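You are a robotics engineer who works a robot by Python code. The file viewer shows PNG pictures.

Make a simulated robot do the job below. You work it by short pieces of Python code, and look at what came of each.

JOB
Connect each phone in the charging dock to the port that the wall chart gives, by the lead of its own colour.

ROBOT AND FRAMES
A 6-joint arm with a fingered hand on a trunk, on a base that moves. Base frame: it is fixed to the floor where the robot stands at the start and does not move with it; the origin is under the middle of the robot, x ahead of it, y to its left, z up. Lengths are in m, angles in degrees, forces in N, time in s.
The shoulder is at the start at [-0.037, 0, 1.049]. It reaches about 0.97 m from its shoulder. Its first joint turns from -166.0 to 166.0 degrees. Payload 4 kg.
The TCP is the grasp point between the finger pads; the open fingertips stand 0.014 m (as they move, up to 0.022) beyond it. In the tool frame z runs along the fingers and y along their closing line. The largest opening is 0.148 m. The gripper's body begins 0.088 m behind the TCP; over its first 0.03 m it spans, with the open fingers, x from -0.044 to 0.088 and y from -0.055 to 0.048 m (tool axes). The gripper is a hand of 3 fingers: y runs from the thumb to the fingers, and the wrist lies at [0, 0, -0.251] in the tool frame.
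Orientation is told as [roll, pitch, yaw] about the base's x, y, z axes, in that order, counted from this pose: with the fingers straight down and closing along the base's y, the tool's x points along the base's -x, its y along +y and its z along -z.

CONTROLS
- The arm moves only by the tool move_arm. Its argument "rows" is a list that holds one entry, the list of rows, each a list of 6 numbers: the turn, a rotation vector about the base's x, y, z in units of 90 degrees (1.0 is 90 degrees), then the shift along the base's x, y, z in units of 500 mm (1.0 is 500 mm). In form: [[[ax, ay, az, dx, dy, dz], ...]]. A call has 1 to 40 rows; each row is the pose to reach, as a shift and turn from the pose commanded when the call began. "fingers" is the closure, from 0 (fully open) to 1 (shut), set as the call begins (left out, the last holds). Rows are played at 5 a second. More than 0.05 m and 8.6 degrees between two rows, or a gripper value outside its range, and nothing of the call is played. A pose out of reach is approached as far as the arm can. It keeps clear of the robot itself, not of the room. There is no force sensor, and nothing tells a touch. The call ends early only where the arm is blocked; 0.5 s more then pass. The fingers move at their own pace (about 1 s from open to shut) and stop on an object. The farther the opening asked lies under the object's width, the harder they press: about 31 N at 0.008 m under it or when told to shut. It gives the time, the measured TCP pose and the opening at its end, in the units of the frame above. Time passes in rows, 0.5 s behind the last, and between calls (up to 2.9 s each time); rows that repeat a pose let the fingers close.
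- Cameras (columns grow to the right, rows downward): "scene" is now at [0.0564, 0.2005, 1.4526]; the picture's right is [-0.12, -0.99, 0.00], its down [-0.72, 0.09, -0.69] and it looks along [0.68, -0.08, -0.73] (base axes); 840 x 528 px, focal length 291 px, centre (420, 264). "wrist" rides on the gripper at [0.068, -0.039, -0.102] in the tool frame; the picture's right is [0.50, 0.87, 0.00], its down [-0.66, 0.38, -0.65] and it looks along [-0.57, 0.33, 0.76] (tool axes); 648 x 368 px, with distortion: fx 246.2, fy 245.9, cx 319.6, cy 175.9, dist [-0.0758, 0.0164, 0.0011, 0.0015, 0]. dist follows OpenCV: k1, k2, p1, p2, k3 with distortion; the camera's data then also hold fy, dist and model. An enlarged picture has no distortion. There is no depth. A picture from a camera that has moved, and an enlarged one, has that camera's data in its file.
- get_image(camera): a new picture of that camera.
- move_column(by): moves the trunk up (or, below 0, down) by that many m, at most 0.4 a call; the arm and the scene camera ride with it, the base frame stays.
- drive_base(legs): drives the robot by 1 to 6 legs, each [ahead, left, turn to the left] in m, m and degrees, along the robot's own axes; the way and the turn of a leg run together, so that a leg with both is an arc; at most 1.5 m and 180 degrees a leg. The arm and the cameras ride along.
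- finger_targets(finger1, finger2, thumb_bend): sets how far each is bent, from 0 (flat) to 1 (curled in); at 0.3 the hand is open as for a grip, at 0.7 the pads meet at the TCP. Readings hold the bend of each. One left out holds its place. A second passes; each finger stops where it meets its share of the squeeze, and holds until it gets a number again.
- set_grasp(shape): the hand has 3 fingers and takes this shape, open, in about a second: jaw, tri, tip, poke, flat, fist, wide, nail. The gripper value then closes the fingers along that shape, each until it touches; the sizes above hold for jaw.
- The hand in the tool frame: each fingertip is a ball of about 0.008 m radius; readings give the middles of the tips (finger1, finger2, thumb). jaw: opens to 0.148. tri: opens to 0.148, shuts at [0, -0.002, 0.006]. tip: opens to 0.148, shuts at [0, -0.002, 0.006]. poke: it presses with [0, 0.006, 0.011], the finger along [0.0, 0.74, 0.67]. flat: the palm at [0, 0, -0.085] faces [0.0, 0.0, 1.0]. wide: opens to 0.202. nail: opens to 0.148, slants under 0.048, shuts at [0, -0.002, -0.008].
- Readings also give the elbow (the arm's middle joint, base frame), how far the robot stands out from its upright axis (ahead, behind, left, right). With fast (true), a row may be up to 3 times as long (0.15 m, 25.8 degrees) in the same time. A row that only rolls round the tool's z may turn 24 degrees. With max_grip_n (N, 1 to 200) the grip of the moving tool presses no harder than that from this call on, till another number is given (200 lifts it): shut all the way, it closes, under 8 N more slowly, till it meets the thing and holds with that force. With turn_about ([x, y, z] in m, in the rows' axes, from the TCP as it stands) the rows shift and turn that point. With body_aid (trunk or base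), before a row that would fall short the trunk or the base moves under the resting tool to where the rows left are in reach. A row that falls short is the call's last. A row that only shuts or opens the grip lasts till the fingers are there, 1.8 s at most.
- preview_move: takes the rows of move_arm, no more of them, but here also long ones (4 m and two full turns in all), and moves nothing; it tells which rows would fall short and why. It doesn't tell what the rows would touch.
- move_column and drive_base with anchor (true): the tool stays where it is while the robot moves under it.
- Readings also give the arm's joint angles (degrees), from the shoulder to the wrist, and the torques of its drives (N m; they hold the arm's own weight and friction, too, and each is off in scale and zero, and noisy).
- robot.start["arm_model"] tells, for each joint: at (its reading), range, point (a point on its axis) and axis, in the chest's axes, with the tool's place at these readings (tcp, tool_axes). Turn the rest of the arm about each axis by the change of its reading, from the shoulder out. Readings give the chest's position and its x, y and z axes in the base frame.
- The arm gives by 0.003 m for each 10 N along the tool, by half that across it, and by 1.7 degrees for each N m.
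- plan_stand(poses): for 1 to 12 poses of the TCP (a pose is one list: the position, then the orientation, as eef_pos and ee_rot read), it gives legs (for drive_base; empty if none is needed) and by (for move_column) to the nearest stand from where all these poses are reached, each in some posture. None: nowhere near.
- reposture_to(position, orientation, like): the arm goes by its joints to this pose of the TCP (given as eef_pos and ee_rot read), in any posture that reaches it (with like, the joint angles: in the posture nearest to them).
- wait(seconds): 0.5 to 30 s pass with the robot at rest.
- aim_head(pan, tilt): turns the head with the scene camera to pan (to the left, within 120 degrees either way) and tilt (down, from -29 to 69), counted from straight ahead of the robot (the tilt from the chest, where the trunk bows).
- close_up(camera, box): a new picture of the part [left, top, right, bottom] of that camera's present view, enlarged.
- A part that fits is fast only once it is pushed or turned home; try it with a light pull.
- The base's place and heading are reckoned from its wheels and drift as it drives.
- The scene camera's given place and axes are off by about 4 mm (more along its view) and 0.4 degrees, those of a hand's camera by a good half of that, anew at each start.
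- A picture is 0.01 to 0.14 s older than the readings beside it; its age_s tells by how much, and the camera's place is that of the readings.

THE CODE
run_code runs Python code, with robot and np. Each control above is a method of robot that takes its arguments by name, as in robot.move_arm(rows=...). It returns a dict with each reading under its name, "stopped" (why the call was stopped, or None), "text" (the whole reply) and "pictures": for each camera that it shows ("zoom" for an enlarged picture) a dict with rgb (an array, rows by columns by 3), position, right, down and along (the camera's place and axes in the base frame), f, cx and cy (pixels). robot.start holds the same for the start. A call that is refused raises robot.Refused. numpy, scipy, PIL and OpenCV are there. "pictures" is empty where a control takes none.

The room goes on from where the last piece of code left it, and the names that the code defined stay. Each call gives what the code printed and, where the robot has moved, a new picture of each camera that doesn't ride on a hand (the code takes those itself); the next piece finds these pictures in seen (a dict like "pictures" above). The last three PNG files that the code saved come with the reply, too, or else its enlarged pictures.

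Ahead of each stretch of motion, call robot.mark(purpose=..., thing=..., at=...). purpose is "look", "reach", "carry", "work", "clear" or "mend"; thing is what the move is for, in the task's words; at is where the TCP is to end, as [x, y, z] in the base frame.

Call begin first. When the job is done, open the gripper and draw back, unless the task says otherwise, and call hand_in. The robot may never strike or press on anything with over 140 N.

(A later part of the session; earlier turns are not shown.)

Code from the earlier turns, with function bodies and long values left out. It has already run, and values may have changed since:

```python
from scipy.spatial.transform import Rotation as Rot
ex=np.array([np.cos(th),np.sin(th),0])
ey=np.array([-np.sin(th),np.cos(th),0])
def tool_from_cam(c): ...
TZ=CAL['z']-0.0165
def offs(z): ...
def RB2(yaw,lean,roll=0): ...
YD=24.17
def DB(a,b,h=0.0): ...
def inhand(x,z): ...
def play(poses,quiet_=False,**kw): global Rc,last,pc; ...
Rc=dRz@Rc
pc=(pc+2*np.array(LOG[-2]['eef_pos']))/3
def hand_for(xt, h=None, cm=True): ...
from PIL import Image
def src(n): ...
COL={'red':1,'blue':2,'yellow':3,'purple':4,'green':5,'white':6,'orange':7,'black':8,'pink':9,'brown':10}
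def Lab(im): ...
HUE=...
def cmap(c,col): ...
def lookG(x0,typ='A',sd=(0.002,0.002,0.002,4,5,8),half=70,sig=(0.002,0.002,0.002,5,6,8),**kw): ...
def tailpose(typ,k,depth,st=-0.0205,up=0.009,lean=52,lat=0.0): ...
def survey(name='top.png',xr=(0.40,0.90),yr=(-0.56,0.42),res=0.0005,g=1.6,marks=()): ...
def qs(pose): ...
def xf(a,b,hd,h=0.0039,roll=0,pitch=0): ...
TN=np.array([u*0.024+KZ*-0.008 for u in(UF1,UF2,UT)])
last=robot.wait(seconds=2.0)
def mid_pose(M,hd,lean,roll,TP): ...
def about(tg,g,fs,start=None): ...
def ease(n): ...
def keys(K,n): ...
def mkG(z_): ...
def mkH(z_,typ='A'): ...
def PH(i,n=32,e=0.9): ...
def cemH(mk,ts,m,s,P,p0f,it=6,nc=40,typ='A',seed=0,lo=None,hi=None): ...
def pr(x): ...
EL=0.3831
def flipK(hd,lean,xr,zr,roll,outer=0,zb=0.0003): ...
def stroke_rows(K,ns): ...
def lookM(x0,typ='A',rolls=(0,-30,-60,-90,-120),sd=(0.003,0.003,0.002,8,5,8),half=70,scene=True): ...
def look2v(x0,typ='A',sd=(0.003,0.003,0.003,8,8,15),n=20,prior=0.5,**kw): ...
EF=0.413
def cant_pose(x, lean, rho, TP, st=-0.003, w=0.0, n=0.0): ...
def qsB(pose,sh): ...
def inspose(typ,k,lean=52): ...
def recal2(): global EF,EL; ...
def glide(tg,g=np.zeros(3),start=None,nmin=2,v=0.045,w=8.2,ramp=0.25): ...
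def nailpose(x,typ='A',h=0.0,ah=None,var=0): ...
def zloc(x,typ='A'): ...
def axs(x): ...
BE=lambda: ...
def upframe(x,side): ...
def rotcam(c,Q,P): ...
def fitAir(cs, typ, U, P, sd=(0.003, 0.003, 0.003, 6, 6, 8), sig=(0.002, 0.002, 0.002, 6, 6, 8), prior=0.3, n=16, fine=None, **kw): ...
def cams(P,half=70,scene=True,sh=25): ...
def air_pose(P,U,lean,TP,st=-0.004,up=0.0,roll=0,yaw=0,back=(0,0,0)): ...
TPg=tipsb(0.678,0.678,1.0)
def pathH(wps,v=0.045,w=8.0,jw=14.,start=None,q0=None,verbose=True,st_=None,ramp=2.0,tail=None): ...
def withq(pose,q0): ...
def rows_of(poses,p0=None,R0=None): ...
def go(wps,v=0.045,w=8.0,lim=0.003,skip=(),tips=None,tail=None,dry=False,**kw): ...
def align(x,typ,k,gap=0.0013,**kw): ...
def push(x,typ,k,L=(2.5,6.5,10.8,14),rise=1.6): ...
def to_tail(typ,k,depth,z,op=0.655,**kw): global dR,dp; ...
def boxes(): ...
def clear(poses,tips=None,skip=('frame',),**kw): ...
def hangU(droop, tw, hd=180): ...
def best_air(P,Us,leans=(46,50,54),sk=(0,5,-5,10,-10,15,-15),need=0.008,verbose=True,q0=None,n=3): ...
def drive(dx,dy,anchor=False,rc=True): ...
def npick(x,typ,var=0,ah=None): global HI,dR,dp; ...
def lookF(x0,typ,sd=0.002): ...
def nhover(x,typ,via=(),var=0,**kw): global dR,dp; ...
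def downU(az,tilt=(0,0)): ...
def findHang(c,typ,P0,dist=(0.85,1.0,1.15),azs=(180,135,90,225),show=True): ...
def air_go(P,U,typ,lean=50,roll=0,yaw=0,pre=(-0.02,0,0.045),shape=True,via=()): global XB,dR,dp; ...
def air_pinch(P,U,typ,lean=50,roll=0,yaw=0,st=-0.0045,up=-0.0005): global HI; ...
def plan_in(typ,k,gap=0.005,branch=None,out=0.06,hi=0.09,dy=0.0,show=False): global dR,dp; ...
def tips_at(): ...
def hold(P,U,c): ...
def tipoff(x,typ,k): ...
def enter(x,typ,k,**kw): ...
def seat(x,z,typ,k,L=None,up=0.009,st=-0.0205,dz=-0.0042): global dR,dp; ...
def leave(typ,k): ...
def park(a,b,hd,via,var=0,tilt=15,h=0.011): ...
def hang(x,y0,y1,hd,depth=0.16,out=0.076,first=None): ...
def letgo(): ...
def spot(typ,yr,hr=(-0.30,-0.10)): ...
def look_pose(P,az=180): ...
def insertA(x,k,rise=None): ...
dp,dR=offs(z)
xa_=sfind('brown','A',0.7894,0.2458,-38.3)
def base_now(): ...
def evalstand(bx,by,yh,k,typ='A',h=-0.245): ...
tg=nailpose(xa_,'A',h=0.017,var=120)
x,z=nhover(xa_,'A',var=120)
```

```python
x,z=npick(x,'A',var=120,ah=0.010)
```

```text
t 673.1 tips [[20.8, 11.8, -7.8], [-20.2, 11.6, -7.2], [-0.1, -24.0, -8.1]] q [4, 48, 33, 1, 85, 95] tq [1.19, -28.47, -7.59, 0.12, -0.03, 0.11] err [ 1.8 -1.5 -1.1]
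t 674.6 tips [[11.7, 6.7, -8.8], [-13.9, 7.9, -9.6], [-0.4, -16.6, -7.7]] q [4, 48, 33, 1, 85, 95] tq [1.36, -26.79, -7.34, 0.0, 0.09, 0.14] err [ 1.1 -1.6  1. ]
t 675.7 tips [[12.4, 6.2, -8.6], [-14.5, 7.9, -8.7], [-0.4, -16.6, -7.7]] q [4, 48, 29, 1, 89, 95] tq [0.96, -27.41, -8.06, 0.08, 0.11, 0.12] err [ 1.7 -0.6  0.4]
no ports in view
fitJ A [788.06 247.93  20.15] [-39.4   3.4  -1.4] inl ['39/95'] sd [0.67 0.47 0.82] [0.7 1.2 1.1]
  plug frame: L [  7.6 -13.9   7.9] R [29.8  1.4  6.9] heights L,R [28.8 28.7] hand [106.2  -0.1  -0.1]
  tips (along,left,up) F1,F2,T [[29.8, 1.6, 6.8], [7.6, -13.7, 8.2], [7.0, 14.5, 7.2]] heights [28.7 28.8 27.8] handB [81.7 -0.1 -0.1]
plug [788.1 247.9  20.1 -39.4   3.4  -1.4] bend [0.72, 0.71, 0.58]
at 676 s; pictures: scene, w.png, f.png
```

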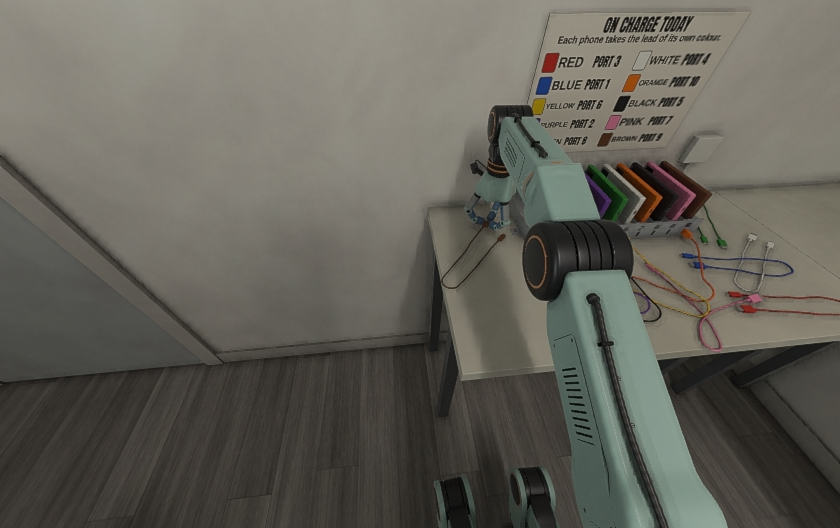

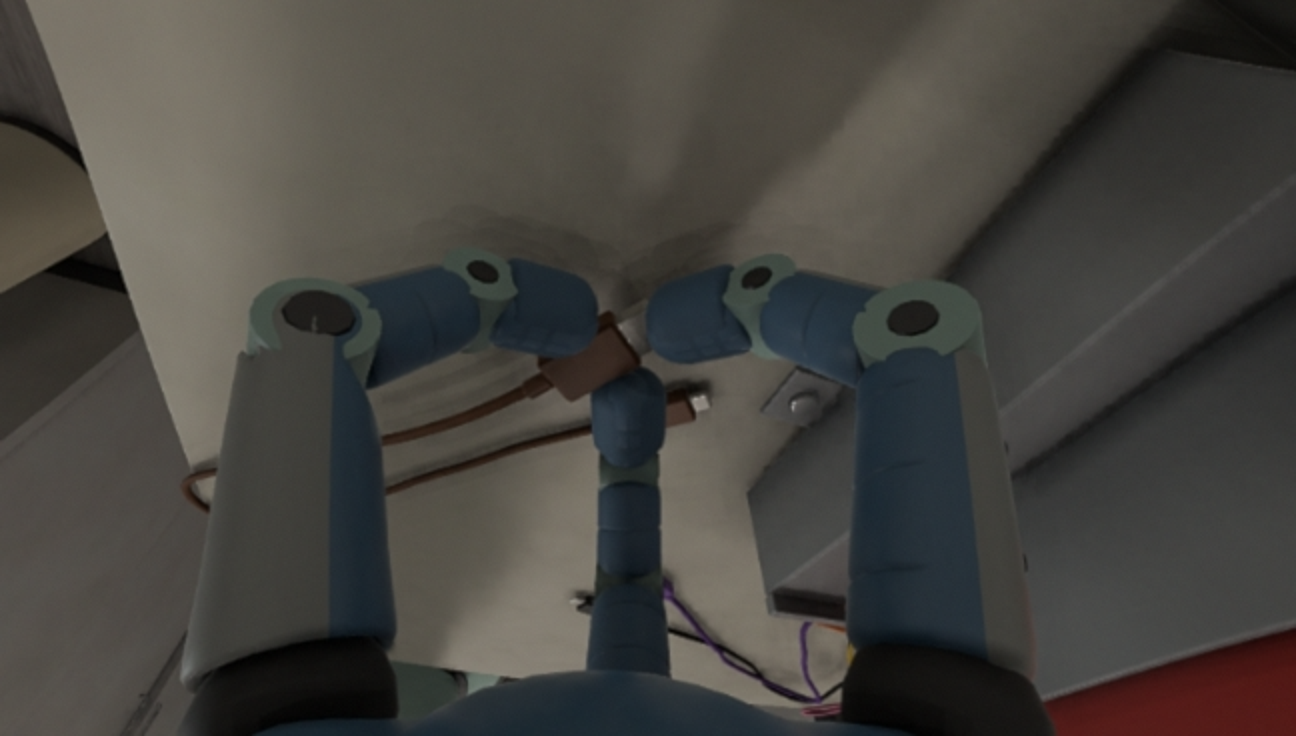

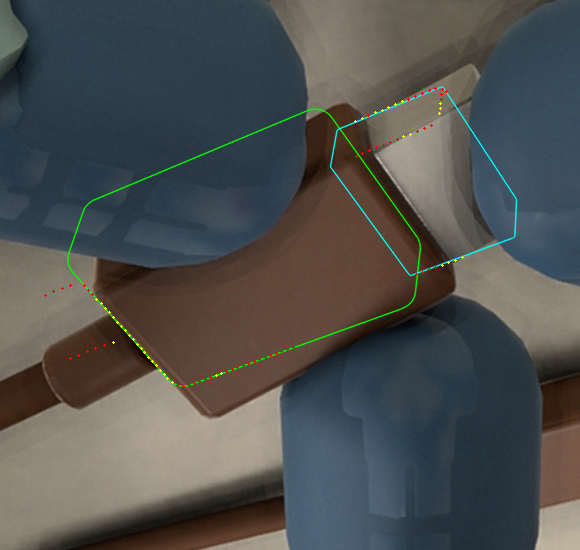

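```python
x0=np.r_[DB(0.7905,0.245,0.025),YD-38.5,-5,0]
x,z=lookG(x0,'A',sd=(0.002,0.002,0.002,4,5,4));pr(x);dp,dR=offs(z);HI=inhand(x,z)
```

```text
no ports in view
fitJ A [790.01 248.86  21.58] [-42.    4.6   0.7] inl ['35/88'] sd [0.85 0.48 0.98] [1.  1.3 1.3]
  plug frame: L [  7.5 -15.3   6.8] R [28.8  1.   4.8] heights L,R [28.8 28.7] hand [106.2  -0.1  -0.1]
  tips (along,left,up) F1,F2,T [[28.8, 0.9, 4.8], [7.5, -15.4, 6.6], [5.5, 12.8, 5.8]] heights [28.7 28.8 27.8] handB [81.7 -0.1 -0.1]
plug [790.  248.9  21.6 -42.    4.6   0.7] bend [0.72, 0.71, 0.58]
at 676 s; pictures: w.png, f.png
```

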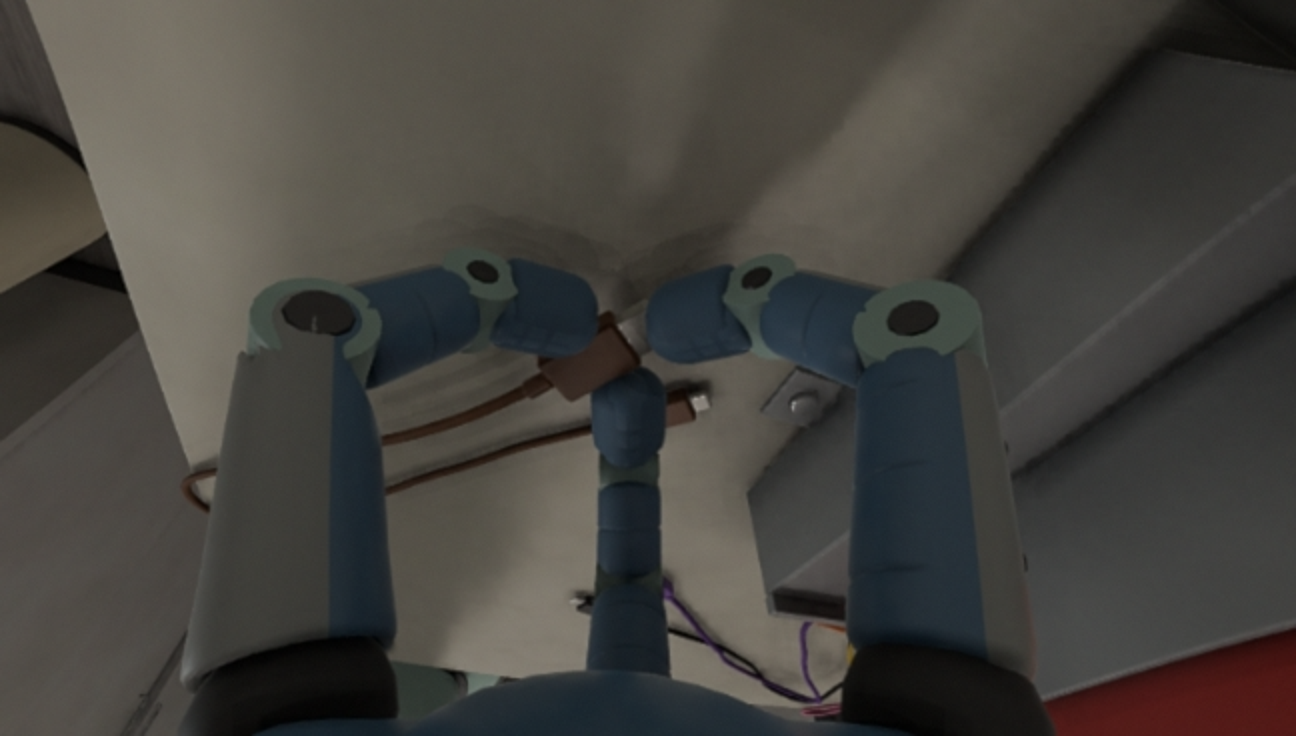

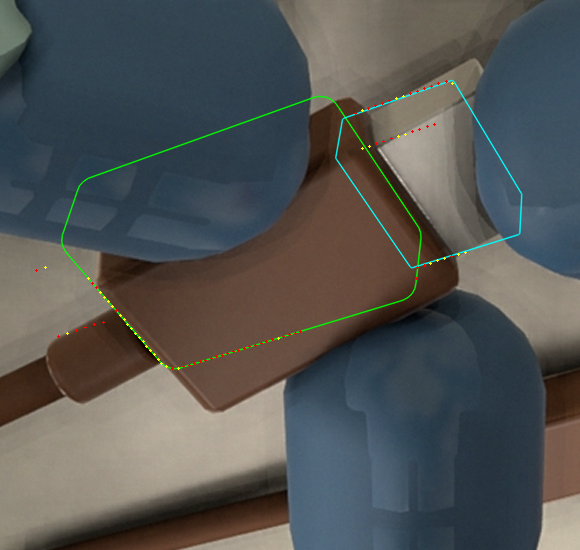

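```python
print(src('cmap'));print(COL);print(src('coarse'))
rgb=z['rgb'];print(rgb.shape)
m=cmap(z,'brown');Image.fromarray(np.hstack([rgb,np.repeat((np.clip(m*0.5+0.5,0,1)*255).astype(np.uint8)[...,None],3,2)])).save('m.png')
```

```text
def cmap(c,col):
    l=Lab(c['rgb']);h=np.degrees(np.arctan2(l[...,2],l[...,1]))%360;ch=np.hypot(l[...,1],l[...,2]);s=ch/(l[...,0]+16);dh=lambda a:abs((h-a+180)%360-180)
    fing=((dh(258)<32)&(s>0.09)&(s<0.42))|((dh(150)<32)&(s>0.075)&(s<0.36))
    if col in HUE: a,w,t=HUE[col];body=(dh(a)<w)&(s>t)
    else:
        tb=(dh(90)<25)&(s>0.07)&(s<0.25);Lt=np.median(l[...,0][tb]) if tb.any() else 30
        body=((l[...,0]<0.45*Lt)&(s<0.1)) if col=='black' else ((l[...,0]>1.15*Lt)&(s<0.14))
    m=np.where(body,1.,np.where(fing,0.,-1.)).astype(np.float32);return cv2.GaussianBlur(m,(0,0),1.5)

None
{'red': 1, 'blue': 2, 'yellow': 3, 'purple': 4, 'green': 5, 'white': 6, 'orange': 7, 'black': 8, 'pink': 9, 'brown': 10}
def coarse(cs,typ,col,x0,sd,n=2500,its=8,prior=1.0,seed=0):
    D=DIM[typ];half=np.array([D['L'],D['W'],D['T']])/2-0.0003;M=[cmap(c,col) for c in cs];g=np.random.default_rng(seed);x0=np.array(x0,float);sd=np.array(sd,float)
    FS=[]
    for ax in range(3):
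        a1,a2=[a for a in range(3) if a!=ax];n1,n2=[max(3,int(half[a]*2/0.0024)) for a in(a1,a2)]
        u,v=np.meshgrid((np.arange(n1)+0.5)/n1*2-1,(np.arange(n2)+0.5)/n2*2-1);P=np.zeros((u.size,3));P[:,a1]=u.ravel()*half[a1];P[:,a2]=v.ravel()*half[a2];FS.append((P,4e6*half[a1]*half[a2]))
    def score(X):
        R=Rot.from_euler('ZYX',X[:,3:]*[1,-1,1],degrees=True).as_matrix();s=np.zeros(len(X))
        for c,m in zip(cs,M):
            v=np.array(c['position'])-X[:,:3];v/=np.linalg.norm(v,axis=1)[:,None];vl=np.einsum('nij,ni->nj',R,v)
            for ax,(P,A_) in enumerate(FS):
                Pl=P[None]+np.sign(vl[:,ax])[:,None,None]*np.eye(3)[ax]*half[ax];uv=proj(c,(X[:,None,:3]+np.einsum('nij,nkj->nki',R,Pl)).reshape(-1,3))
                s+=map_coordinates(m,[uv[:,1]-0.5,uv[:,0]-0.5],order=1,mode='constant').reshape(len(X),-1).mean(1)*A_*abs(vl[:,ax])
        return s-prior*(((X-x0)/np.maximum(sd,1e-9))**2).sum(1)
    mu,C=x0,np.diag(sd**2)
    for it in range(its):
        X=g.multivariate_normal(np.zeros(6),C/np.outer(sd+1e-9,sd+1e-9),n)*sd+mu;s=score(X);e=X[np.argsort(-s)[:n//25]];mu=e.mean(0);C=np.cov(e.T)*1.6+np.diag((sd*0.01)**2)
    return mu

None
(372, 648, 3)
at 676 s; pictures: m.png
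```

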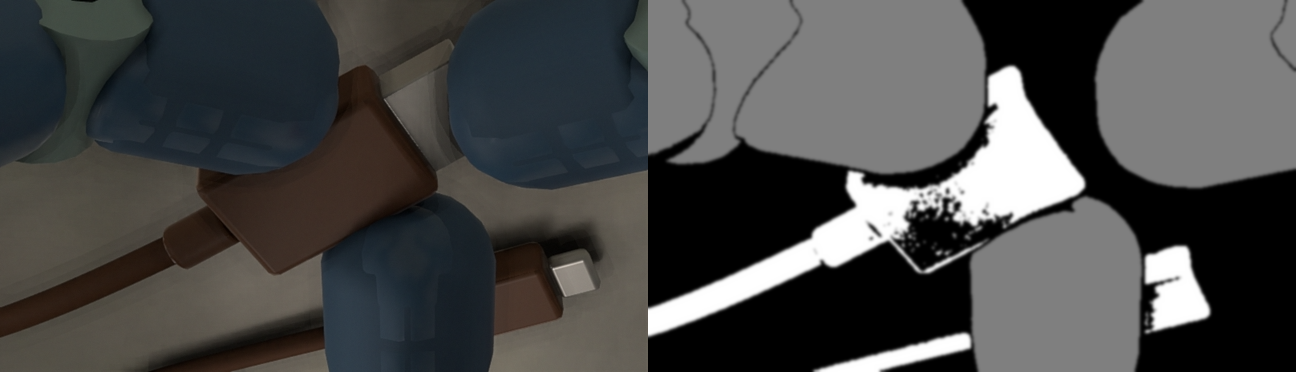

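```python
print(HUE)
l=Lab(z['rgb']);h=np.degrees(np.arctan2(l[...,2],l[...,1]))%360;ch=np.hypot(l[...,1],l[...,2]);s=ch/(l[...,0]+16)
for n,(u,v) in dict(a=(290,230),b=(370,160),c=(300,180),d=(340,140),cord=(80,290),C=(520,300),table=(200,330),table2=(560,200),shadow=(560,240),metal=(420,130),fing=(200,80)).items(): print(n,np.round([l[v-3:v+3,u-3:u+3,0].mean(),np.median(h[v-3:v+3,u-3:u+3]),s[v-3:v+3,u-3:u+3].mean()*100],1))
```

```text
{'red': (35, 14, 0.5), 'blue': (288, 16, 0.42), 'yellow': (88, 12, 0.45), 'purple': (314, 16, 0.42), 'green': (139, 14, 0.42), 'orange': (53, 12, 0.5), 'pink': (2, 22, 0.25), 'brown': (54, 18, 0.27)}
a [20.1 55.1 25. ]
b [19.4 55.1 30.4]
c [18.4 54.7 27. ]
d [17.2 55.3 26.8]
cord [11.7 57.  39.1]
C [24.8 53.7 28.8]
table [36.8 85.1 11.4]
table2 [36.1 83.8 11.1]
shadow [ 4.1 83.6  7.7]
metal [34.3 79.9  8. ]
fing [ 13.6 252.2  20.8]
at 676 s; pictures: none, as the robot has not moved
```

```python
HUE['brown']=(54,15,0.16)
x,z=lookG(x0,'A',sd=(0.002,0.002,0.002,4,5,4));pr(x);dp,dR=offs(z);HI=inhand(x,z)
```

```text
no ports in view
fitJ A [790.74 246.19  23.68] [-40.   -9.5   0.3] inl ['82/90'] sd [0.16 0.12 0.22] [0.4 0.7 0.7]
  plug frame: L [  3.2 -14.    5.8] R [24.9  1.6  9.3] heights L,R [28.8 28.7] hand [106.2  -0.1  -0.1]
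  tips (along,left,up) F1,F2,T [[24.9, 1.5, 9.3], [3.2, -14.1, 5.7], [2.5, 14.2, 4.6]] heights [28.7 28.8 27.8] handB [81.7 -0.1 -0.1]
plug [790.7 246.2  23.7 -40.   -9.5   0.3] bend [0.72, 0.71, 0.58]
at 676 s; pictures: w.png, f.png
```

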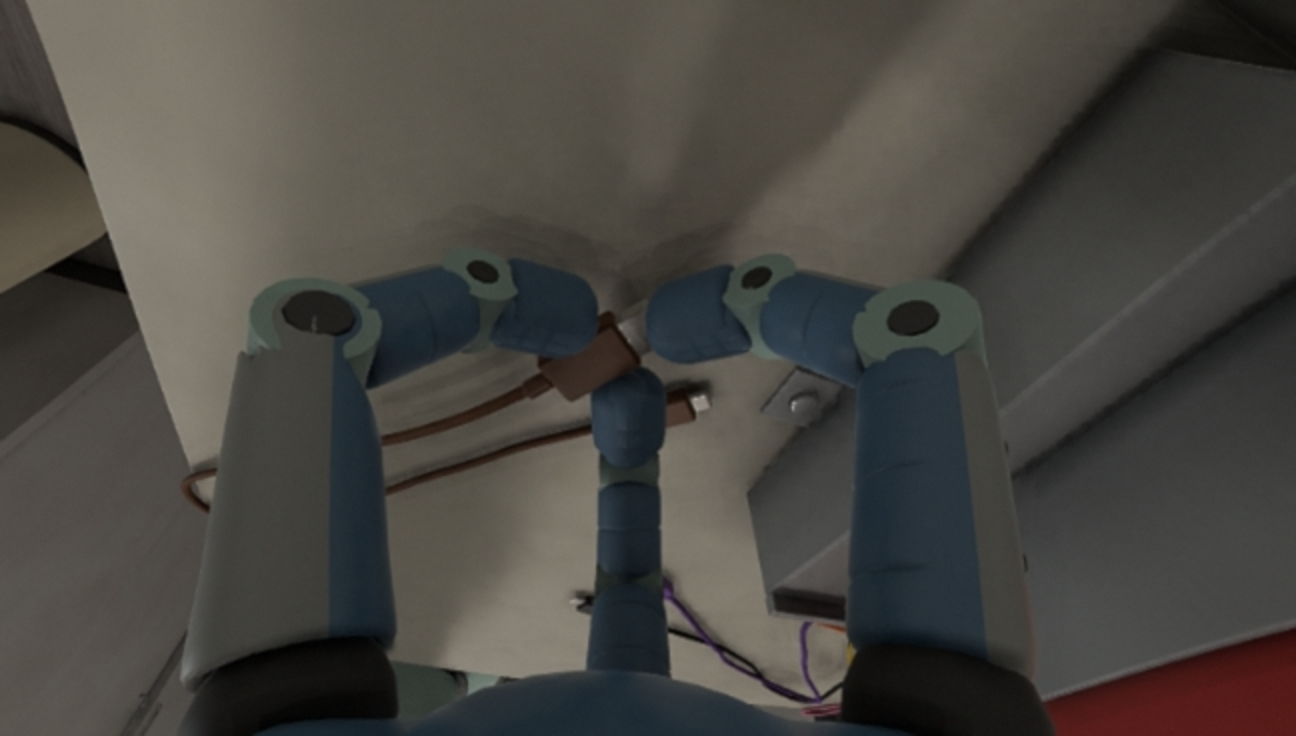

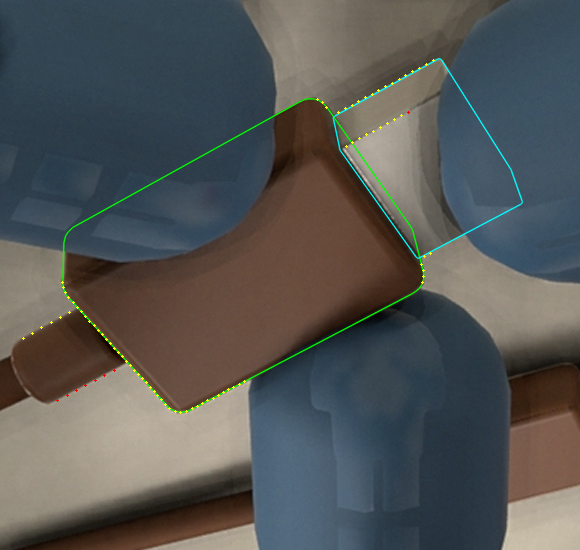

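```python
t1=hand_for(xf(0.742,0.228,-50,0.10,0,x[4]))
ps=go([t1],v=0.035,dry=True,tips=np.array(last['fingertips']))
b0=base_now();D_=np.array([-0.04-b0[0],0.18-b0[1]]);print(D_)
print(clear([(t1[0]+(ex*D_[0]+ey*D_[1])*f,t1[1]) for f in np.linspace(0,1,12)],np.array(last['fingertips']),lim=0.05))
```

```text
rows 5 way [[4, 48, 30, 1, 89, 95], [7, 33, 46, 1, 88, 102]] J2min 33 J3 30 46 |J5|min 88
clearance all > 12 mm
[-0.1676 -0.0997]
clearance {'table': (46.7, 'Ttip', 0), 'dock': (44.2, 'F1m', 0), 'wall': (32.1, 'cam', 0), 'ph1': (11.1, 'F1p', 5), 'ph2': (42.7, 'F1p', 6)}
{'table': (np.float64(0.04665539892740423), np.str_('Ttip'), 0), 'dock': (np.float64(0.0442107843550848), np.str_('F1m'), 0), 'wall': (np.float64(0.03205076298052547), np.str_('cam'), 0), 'ph1': (np.float64(0.011145256621886675), np.str_('F1p'), 5), 'ph2': (np.float64(0.042694076601886476), np.str_('F1p'), 6)}
at 676 s; pictures: scene
```

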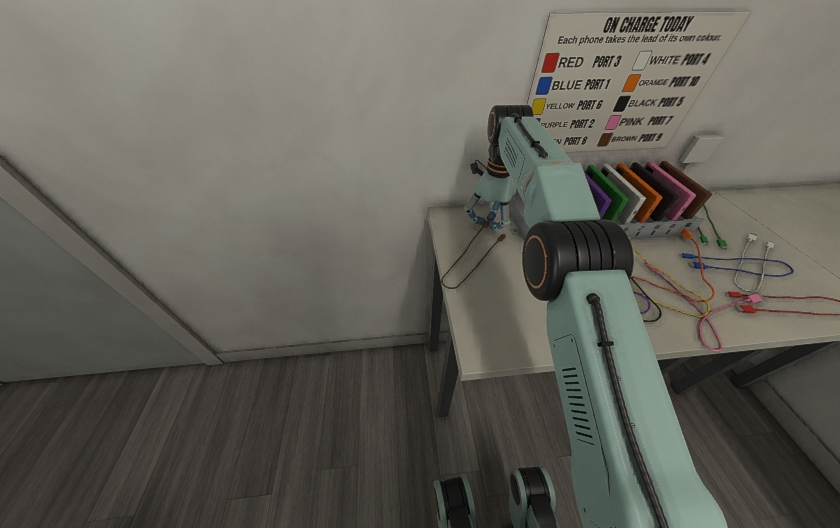

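```python
t1=hand_for(xf(0.712,0.236,-55,0.125,0,x[4]))
r=clear([(t1[0]+(ex*D_[0]+ey*D_[1])*f,t1[1]) for f in np.linspace(0,1,12)],np.array(last['fingertips']),lim=0.05)
assert min(v[0] for v in r.values())>0.025
robot.mark(purpose='carry',thing='brown lead, dock plug',at=(t1[0]+ex*D_[0]+ey*D_[1]).tolist())
go([t1],v=0.035,tips=np.array(last['fingertips']))
drive(*D_);recal2();print(EF,EL)
im=survey('top.png',xr=(0.38,0.86),yr=(-0.1,0.42),res=0.0005)
W=robot.get_image(camera='wrist')['pictures']['wrist'];Image.fromarray(W['rgb']).resize((1296,736),Image.BICUBIC).save('w.png')
```

```text
clearance {'dock': (48.6, 'F1m', 0), 'wall': (41.6, 'cam', 0), 'ph1': (43.3, 'F1m', 3)}
rows 6 way [[4, 48, 30, 1, 89, 95], [6, 26, 55, 1, 86, 108]] J2min 26 J3 30 55 |J5|min 86
clearance all > 12 mm
t 677.3 tips [[12.0, 7.0, -8.6], [-14.5, 7.9, -8.7], [-0.4, -16.6, -7.7]] q [7, 26, 54, 2, 87, 107] tq [1.25, -22.86, -8.18, 0.07, 0.08, 0.07] err [-0.2 -1.   0.1]
t 679.1 None base [-0.1102, 0.1465, 25.1] q [7, 26, 55, 2, 86, 108]
base at -0.04 0.179
n 7 d ex mm 0.47 d ey mm 2.81 yaw deg 0.249 sd [0.4664 0.2789]
recal n 7 YD 24.738 D0 0.7196 L0 0.1187
0.41445247403792834 0.3844275816507329
at 680 s; pictures: scene, top.png, w.png
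```

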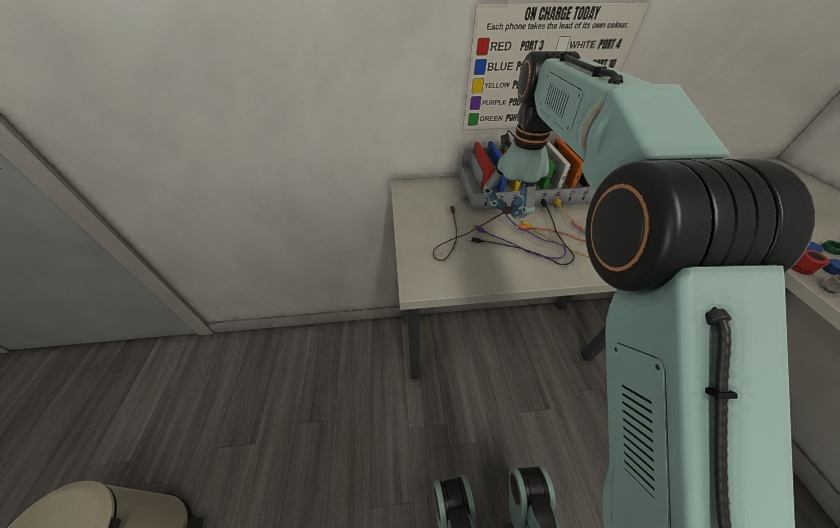

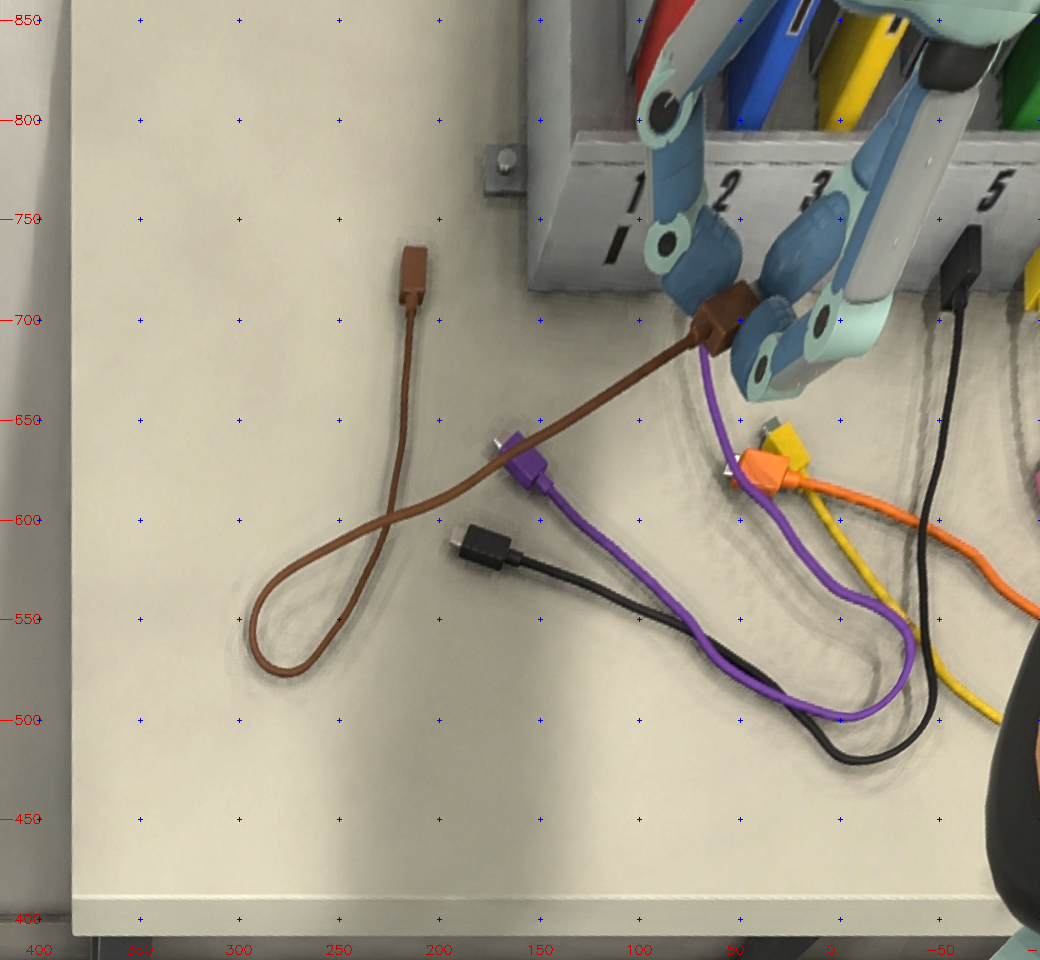

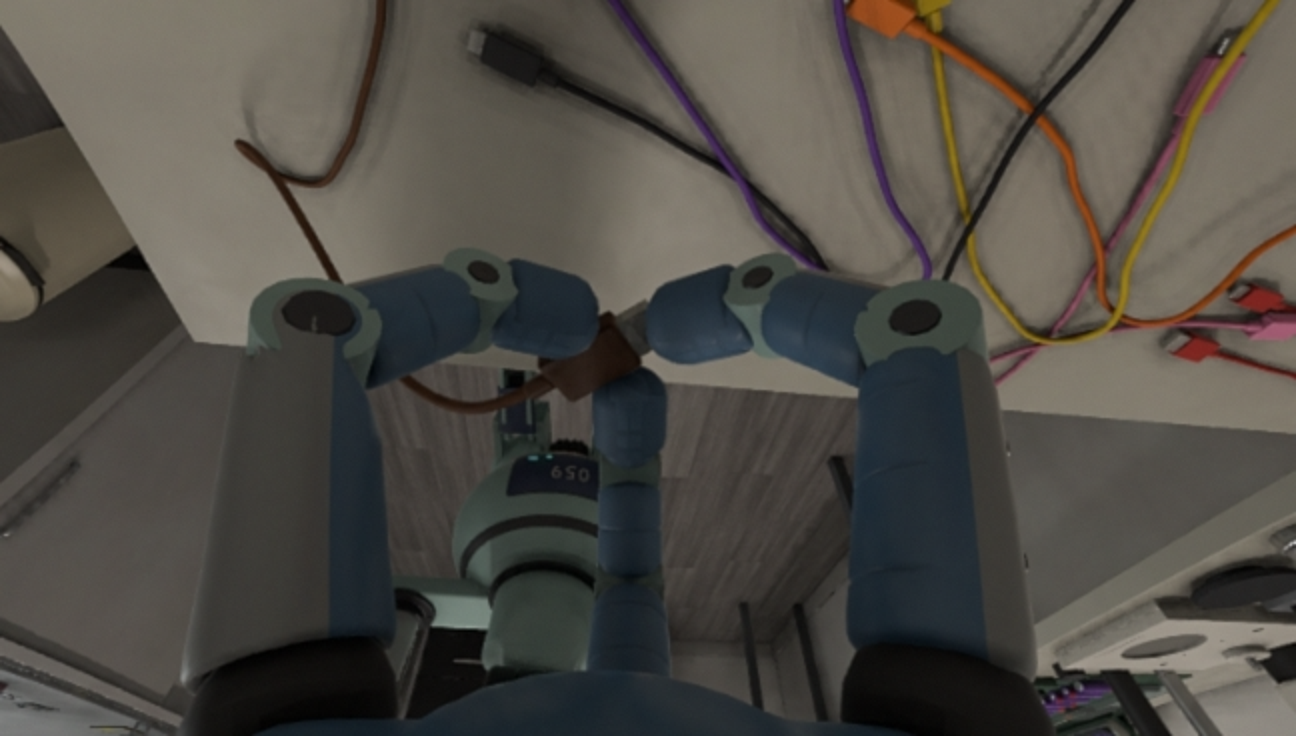

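```python
dp,dR=np.array([0,0,0.001]),np.eye(3)
x[3]=YD-55
hang(x,0.155,0.16,-116,depth=0.17)
im=survey('top.png',xr=(0.30,0.80),yr=(-0.1,0.42),res=0.0005)
W=robot.get_image(camera='wrist')['pictures']['wrist'];Image.fromarray(W['rgb']).resize((1296,736),Image.BICUBIC).save('w.png')
```

```text
rows 16 way [[7, 26, 55, 2, 86, 107], [6, 4, 107, 1, 56, 138], [6, 1, 121, 2, 45, 167], [5, 20, 126, 3, 21, 167]] J2min 0 J3 55 126 |J5|min 21
clearance {'table': (6.4, 'cam', 14)}
t 683.2 tips [[12.2, 6.2, -8.4], [-14.5, 7.9, -8.7], [-0.4, -16.6, -7.7]] q [5, 20, 126, 3, 22, 168] tq [0.81, -17.15, -3.64, -0.03, -0.04, 0.15] err [-0.6  0.2  0.3]
at 686 s; pictures: scene, top.png, w.png
```

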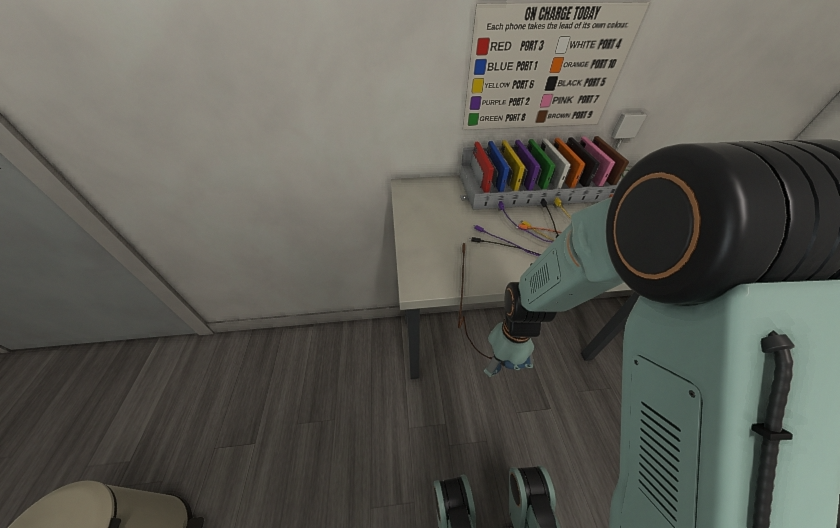

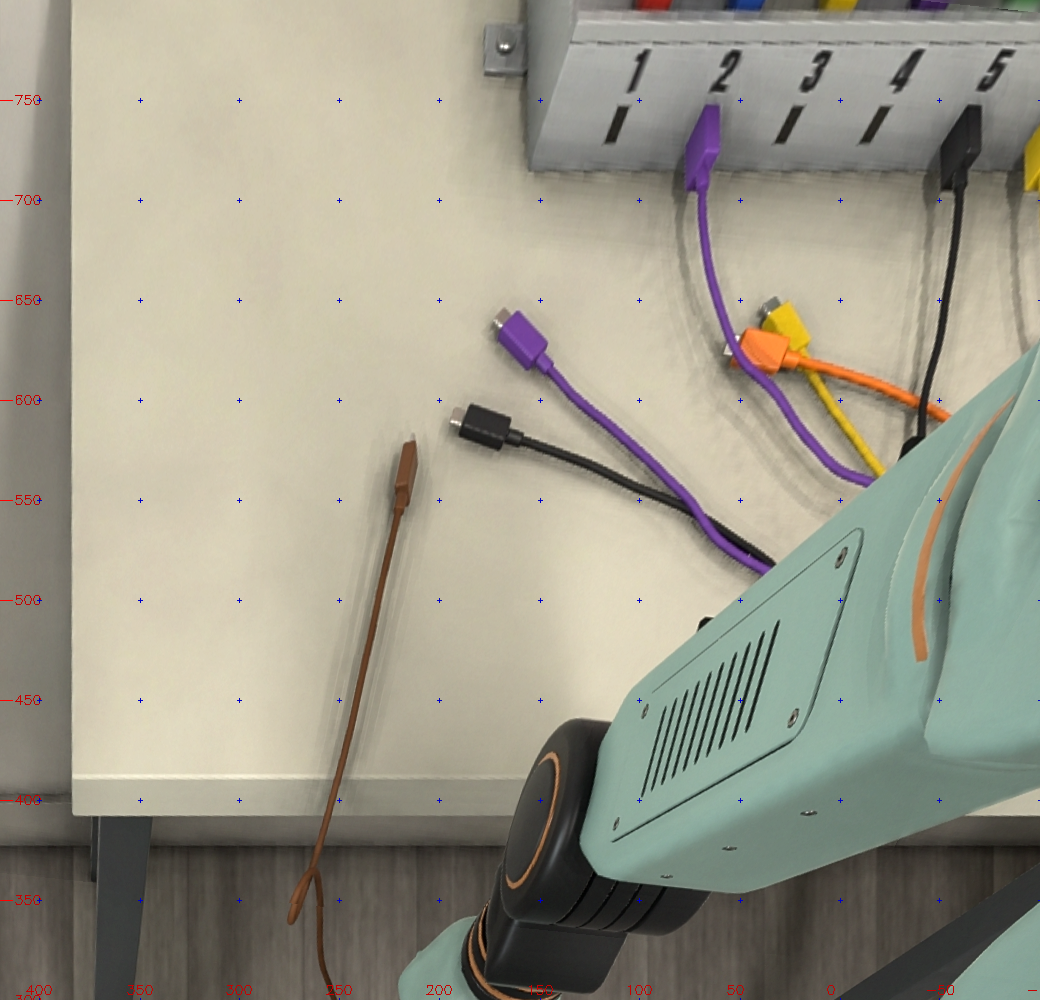

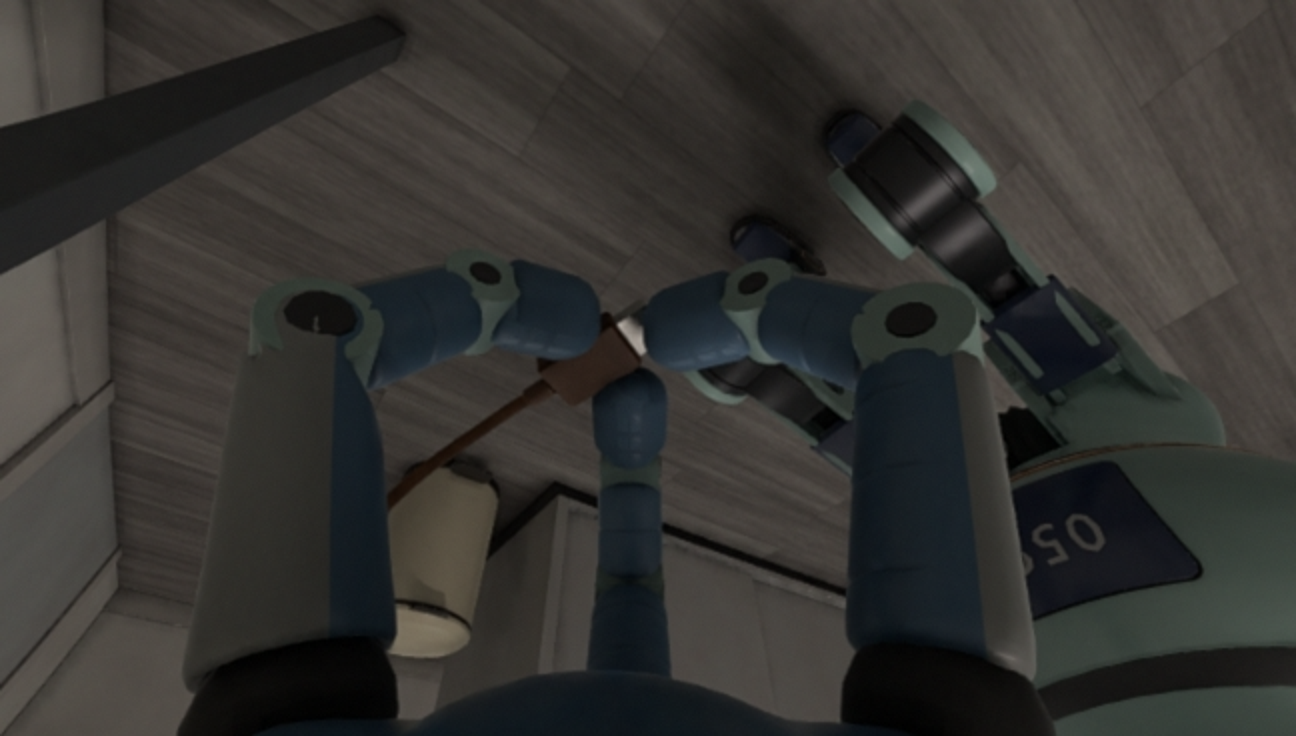

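```python
zz=robot.close_up(camera='scene',box=[400,230,640,381])['pictures']['zoom'];Image.fromarray(np.clip(zz['rgb']*1.6,0,255).astype(np.uint8)).resize((1260,792),Image.BICUBIC).save('a.png')
zz=robot.close_up(camera='scene',box=[430,285,540,355])['pictures']['zoom'];Image.fromarray(np.clip(zz['rgb']*2,0,255).astype(np.uint8)).resize((1260,792),Image.BICUBIC).save('b.png')
print(BE()@(np.array(zz['position'])-[0,0,TZ]))
```

```text
[0.0515 0.3807 0.498 ]
at 686 s; pictures: a.png, b.png
```

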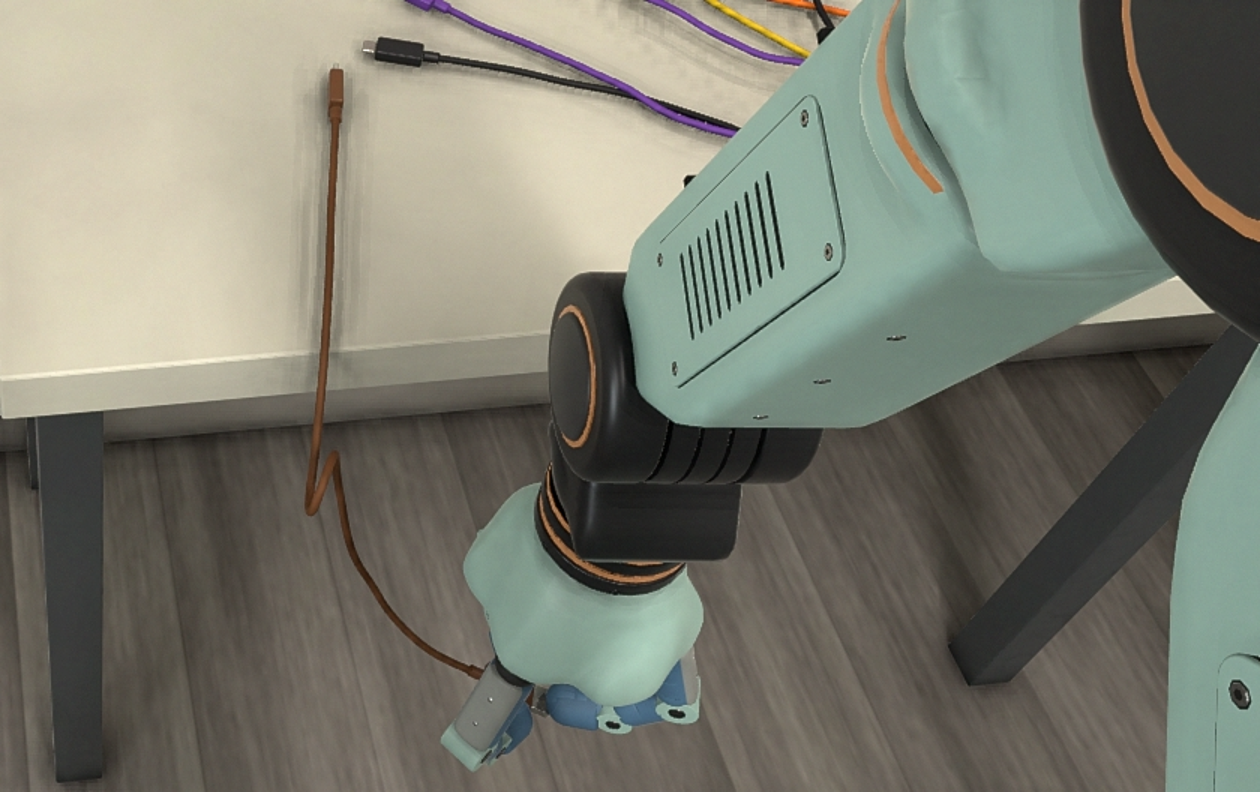

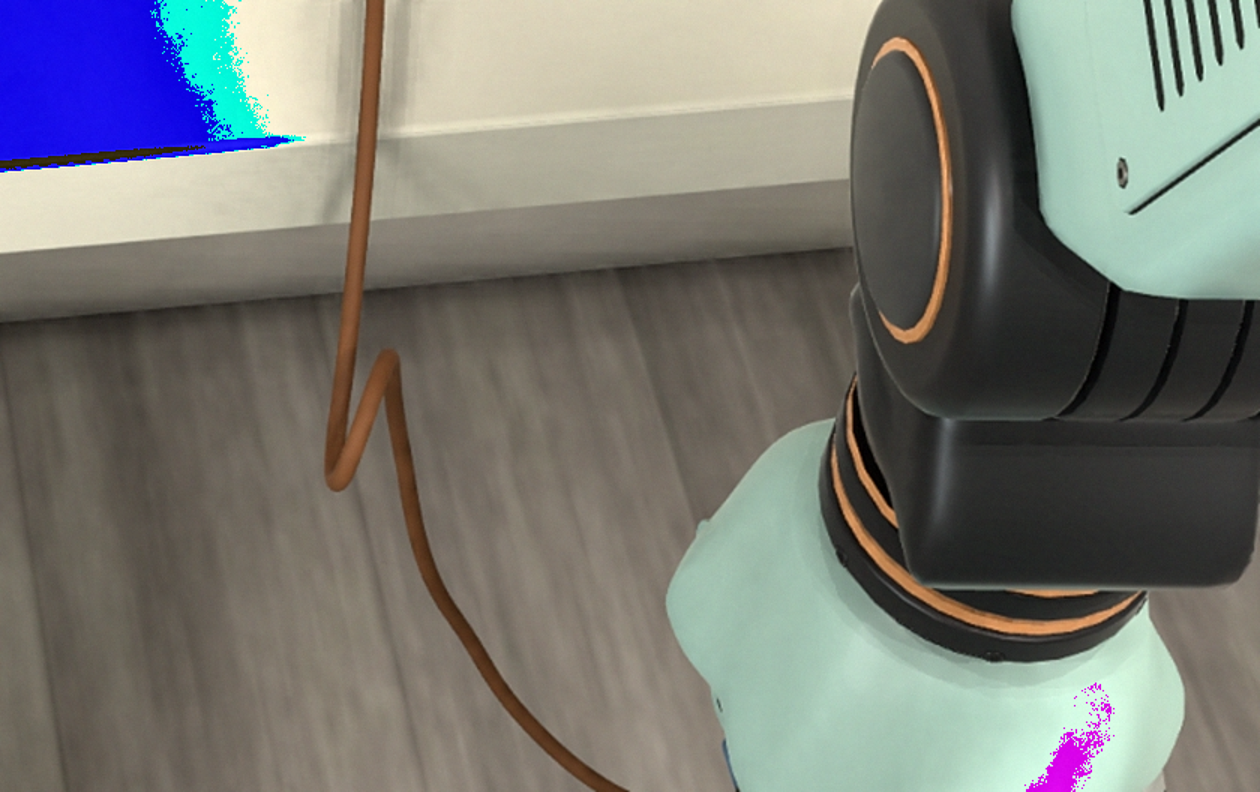

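```python
pit=x[4]
w=[hand_for(xf(EF-0.085,0.158,-114,-0.03,0,pit)),hand_for(xf(EF-0.03,0.15,-80,0.07,0,pit)),hand_for(xf(0.52,0.145,-45,0.12,0,pit+8)),hand_for(xf(0.665,0.15,-15,0.085,0,pit+28))]
ps=go(w,v=0.035,dry=True,tips=np.array(last['fingertips']))
robot.mark(purpose='mend',thing='brown lead, draw it back onto the table',at=w[-1][0].tolist())
play(ps)
im=survey('top.png',xr=(0.30,0.80),yr=(-0.1,0.42),res=0.0005)
W=robot.get_image(camera='wrist')['pictures']['wrist'];Image.fromarray(W['rgb']).resize((1296,736),Image.BICUBIC).save('w.png')
```

```text
rows 20 way [[5, 20, 126, 3, 21, 167], [6, 1, 124, 2, 43, 165], [7, 1, 104, 2, 62, 132], [3, 17, 72, -5, 73, 103], [1, 28, 60, -9, 51, 77]] J2min -2 J3 60 126 |J5|min 21
clearance {'table': (8.0, 'cam', 1)}
t 690.8 tips [[8.5, 4.7, -10.2], [-15.1, 8.2, -7.7], [0.3, -15.8, -8.1]] q [0, 28, 60, -10, 51, 78] tq [1.21, -24.81, -8.19, 0.05, -0.41, 0.12] err [0.6 0.3 1.1]
at 691 s; pictures: scene, top.png, w.png
```

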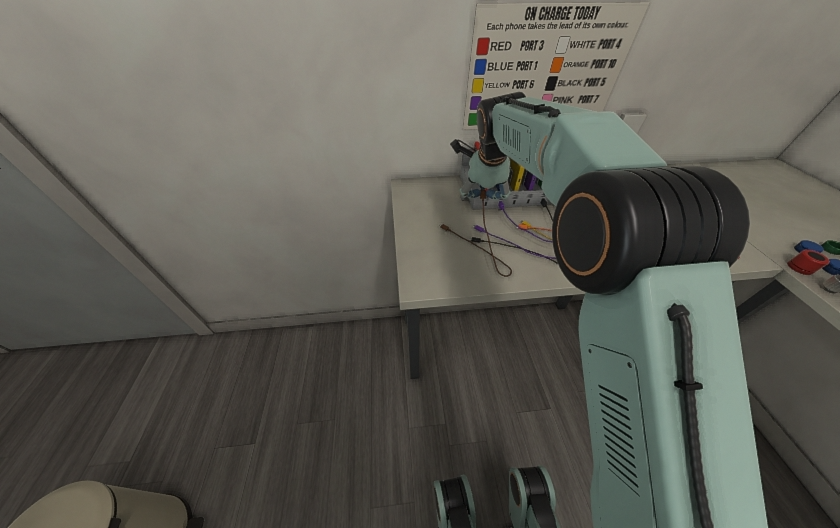

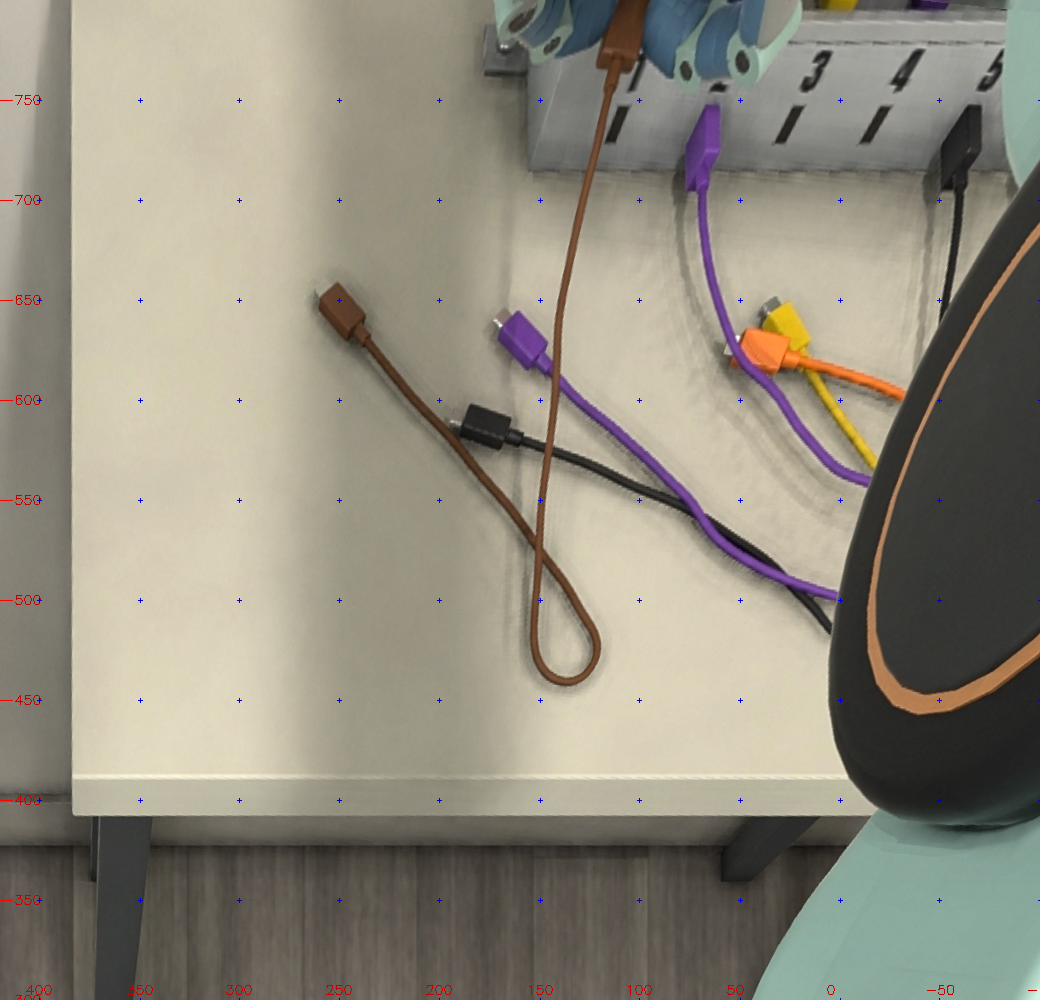

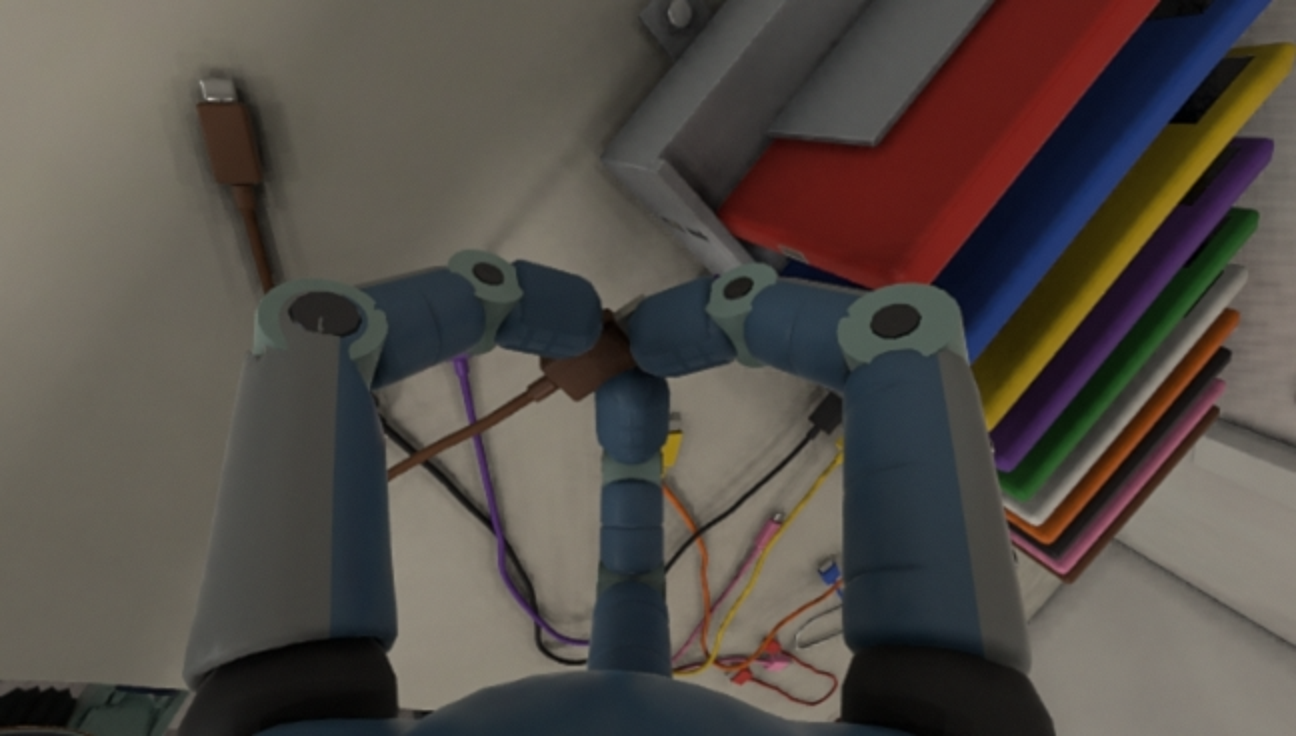

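```python
xh=xf(0.665,0.15,-15,0.085,0,pit+28);xh[4]-=6
x,z=lookG(xh,'A',sd=(0.002,0.002,0.002,4,7,4));pr(x);print(offs(z)[0])
tp,tR=tool_from_cam(z);H2=inhand(x,z);print(HI[0]*1e3,H2[0]*1e3,np.degrees(Rot.from_matrix(HI[1].T@H2[1]).as_rotvec()))
```

```text
fitJ A [666.5  151.68  84.65] [-10.1  17.4  -2.2] inl ['81/87'] sd [0.03 0.28 0.44] [0.5 0.8 0.9]
  plug frame: L [  1.6 -14.    5.8] R [20.3 -0.2 11.8] heights L,R [ 91.2 101.9] hand [134.8 -16.  -23.6]
  tips (along,left,up) F1,F2,T [[20.3, 0.3, 11.8], [1.6, -13.8, 6.4], [4.3, 14.6, 6.0]] heights [101.9  91.2  91.6] handB [110.1 -16.  -23.6]
plug [666.5 151.7  84.6 -10.1  17.4  -2.2] bend [0.74, 0.71, 0.59]
[ 0.     -0.0029  0.0002]
[-10.6164  -6.2372  -3.609 ] [-11.0747  -5.5499  -2.3833] [-0.7762  1.0786  4.6453]
at 691 s; pictures: w.png, f.png
```

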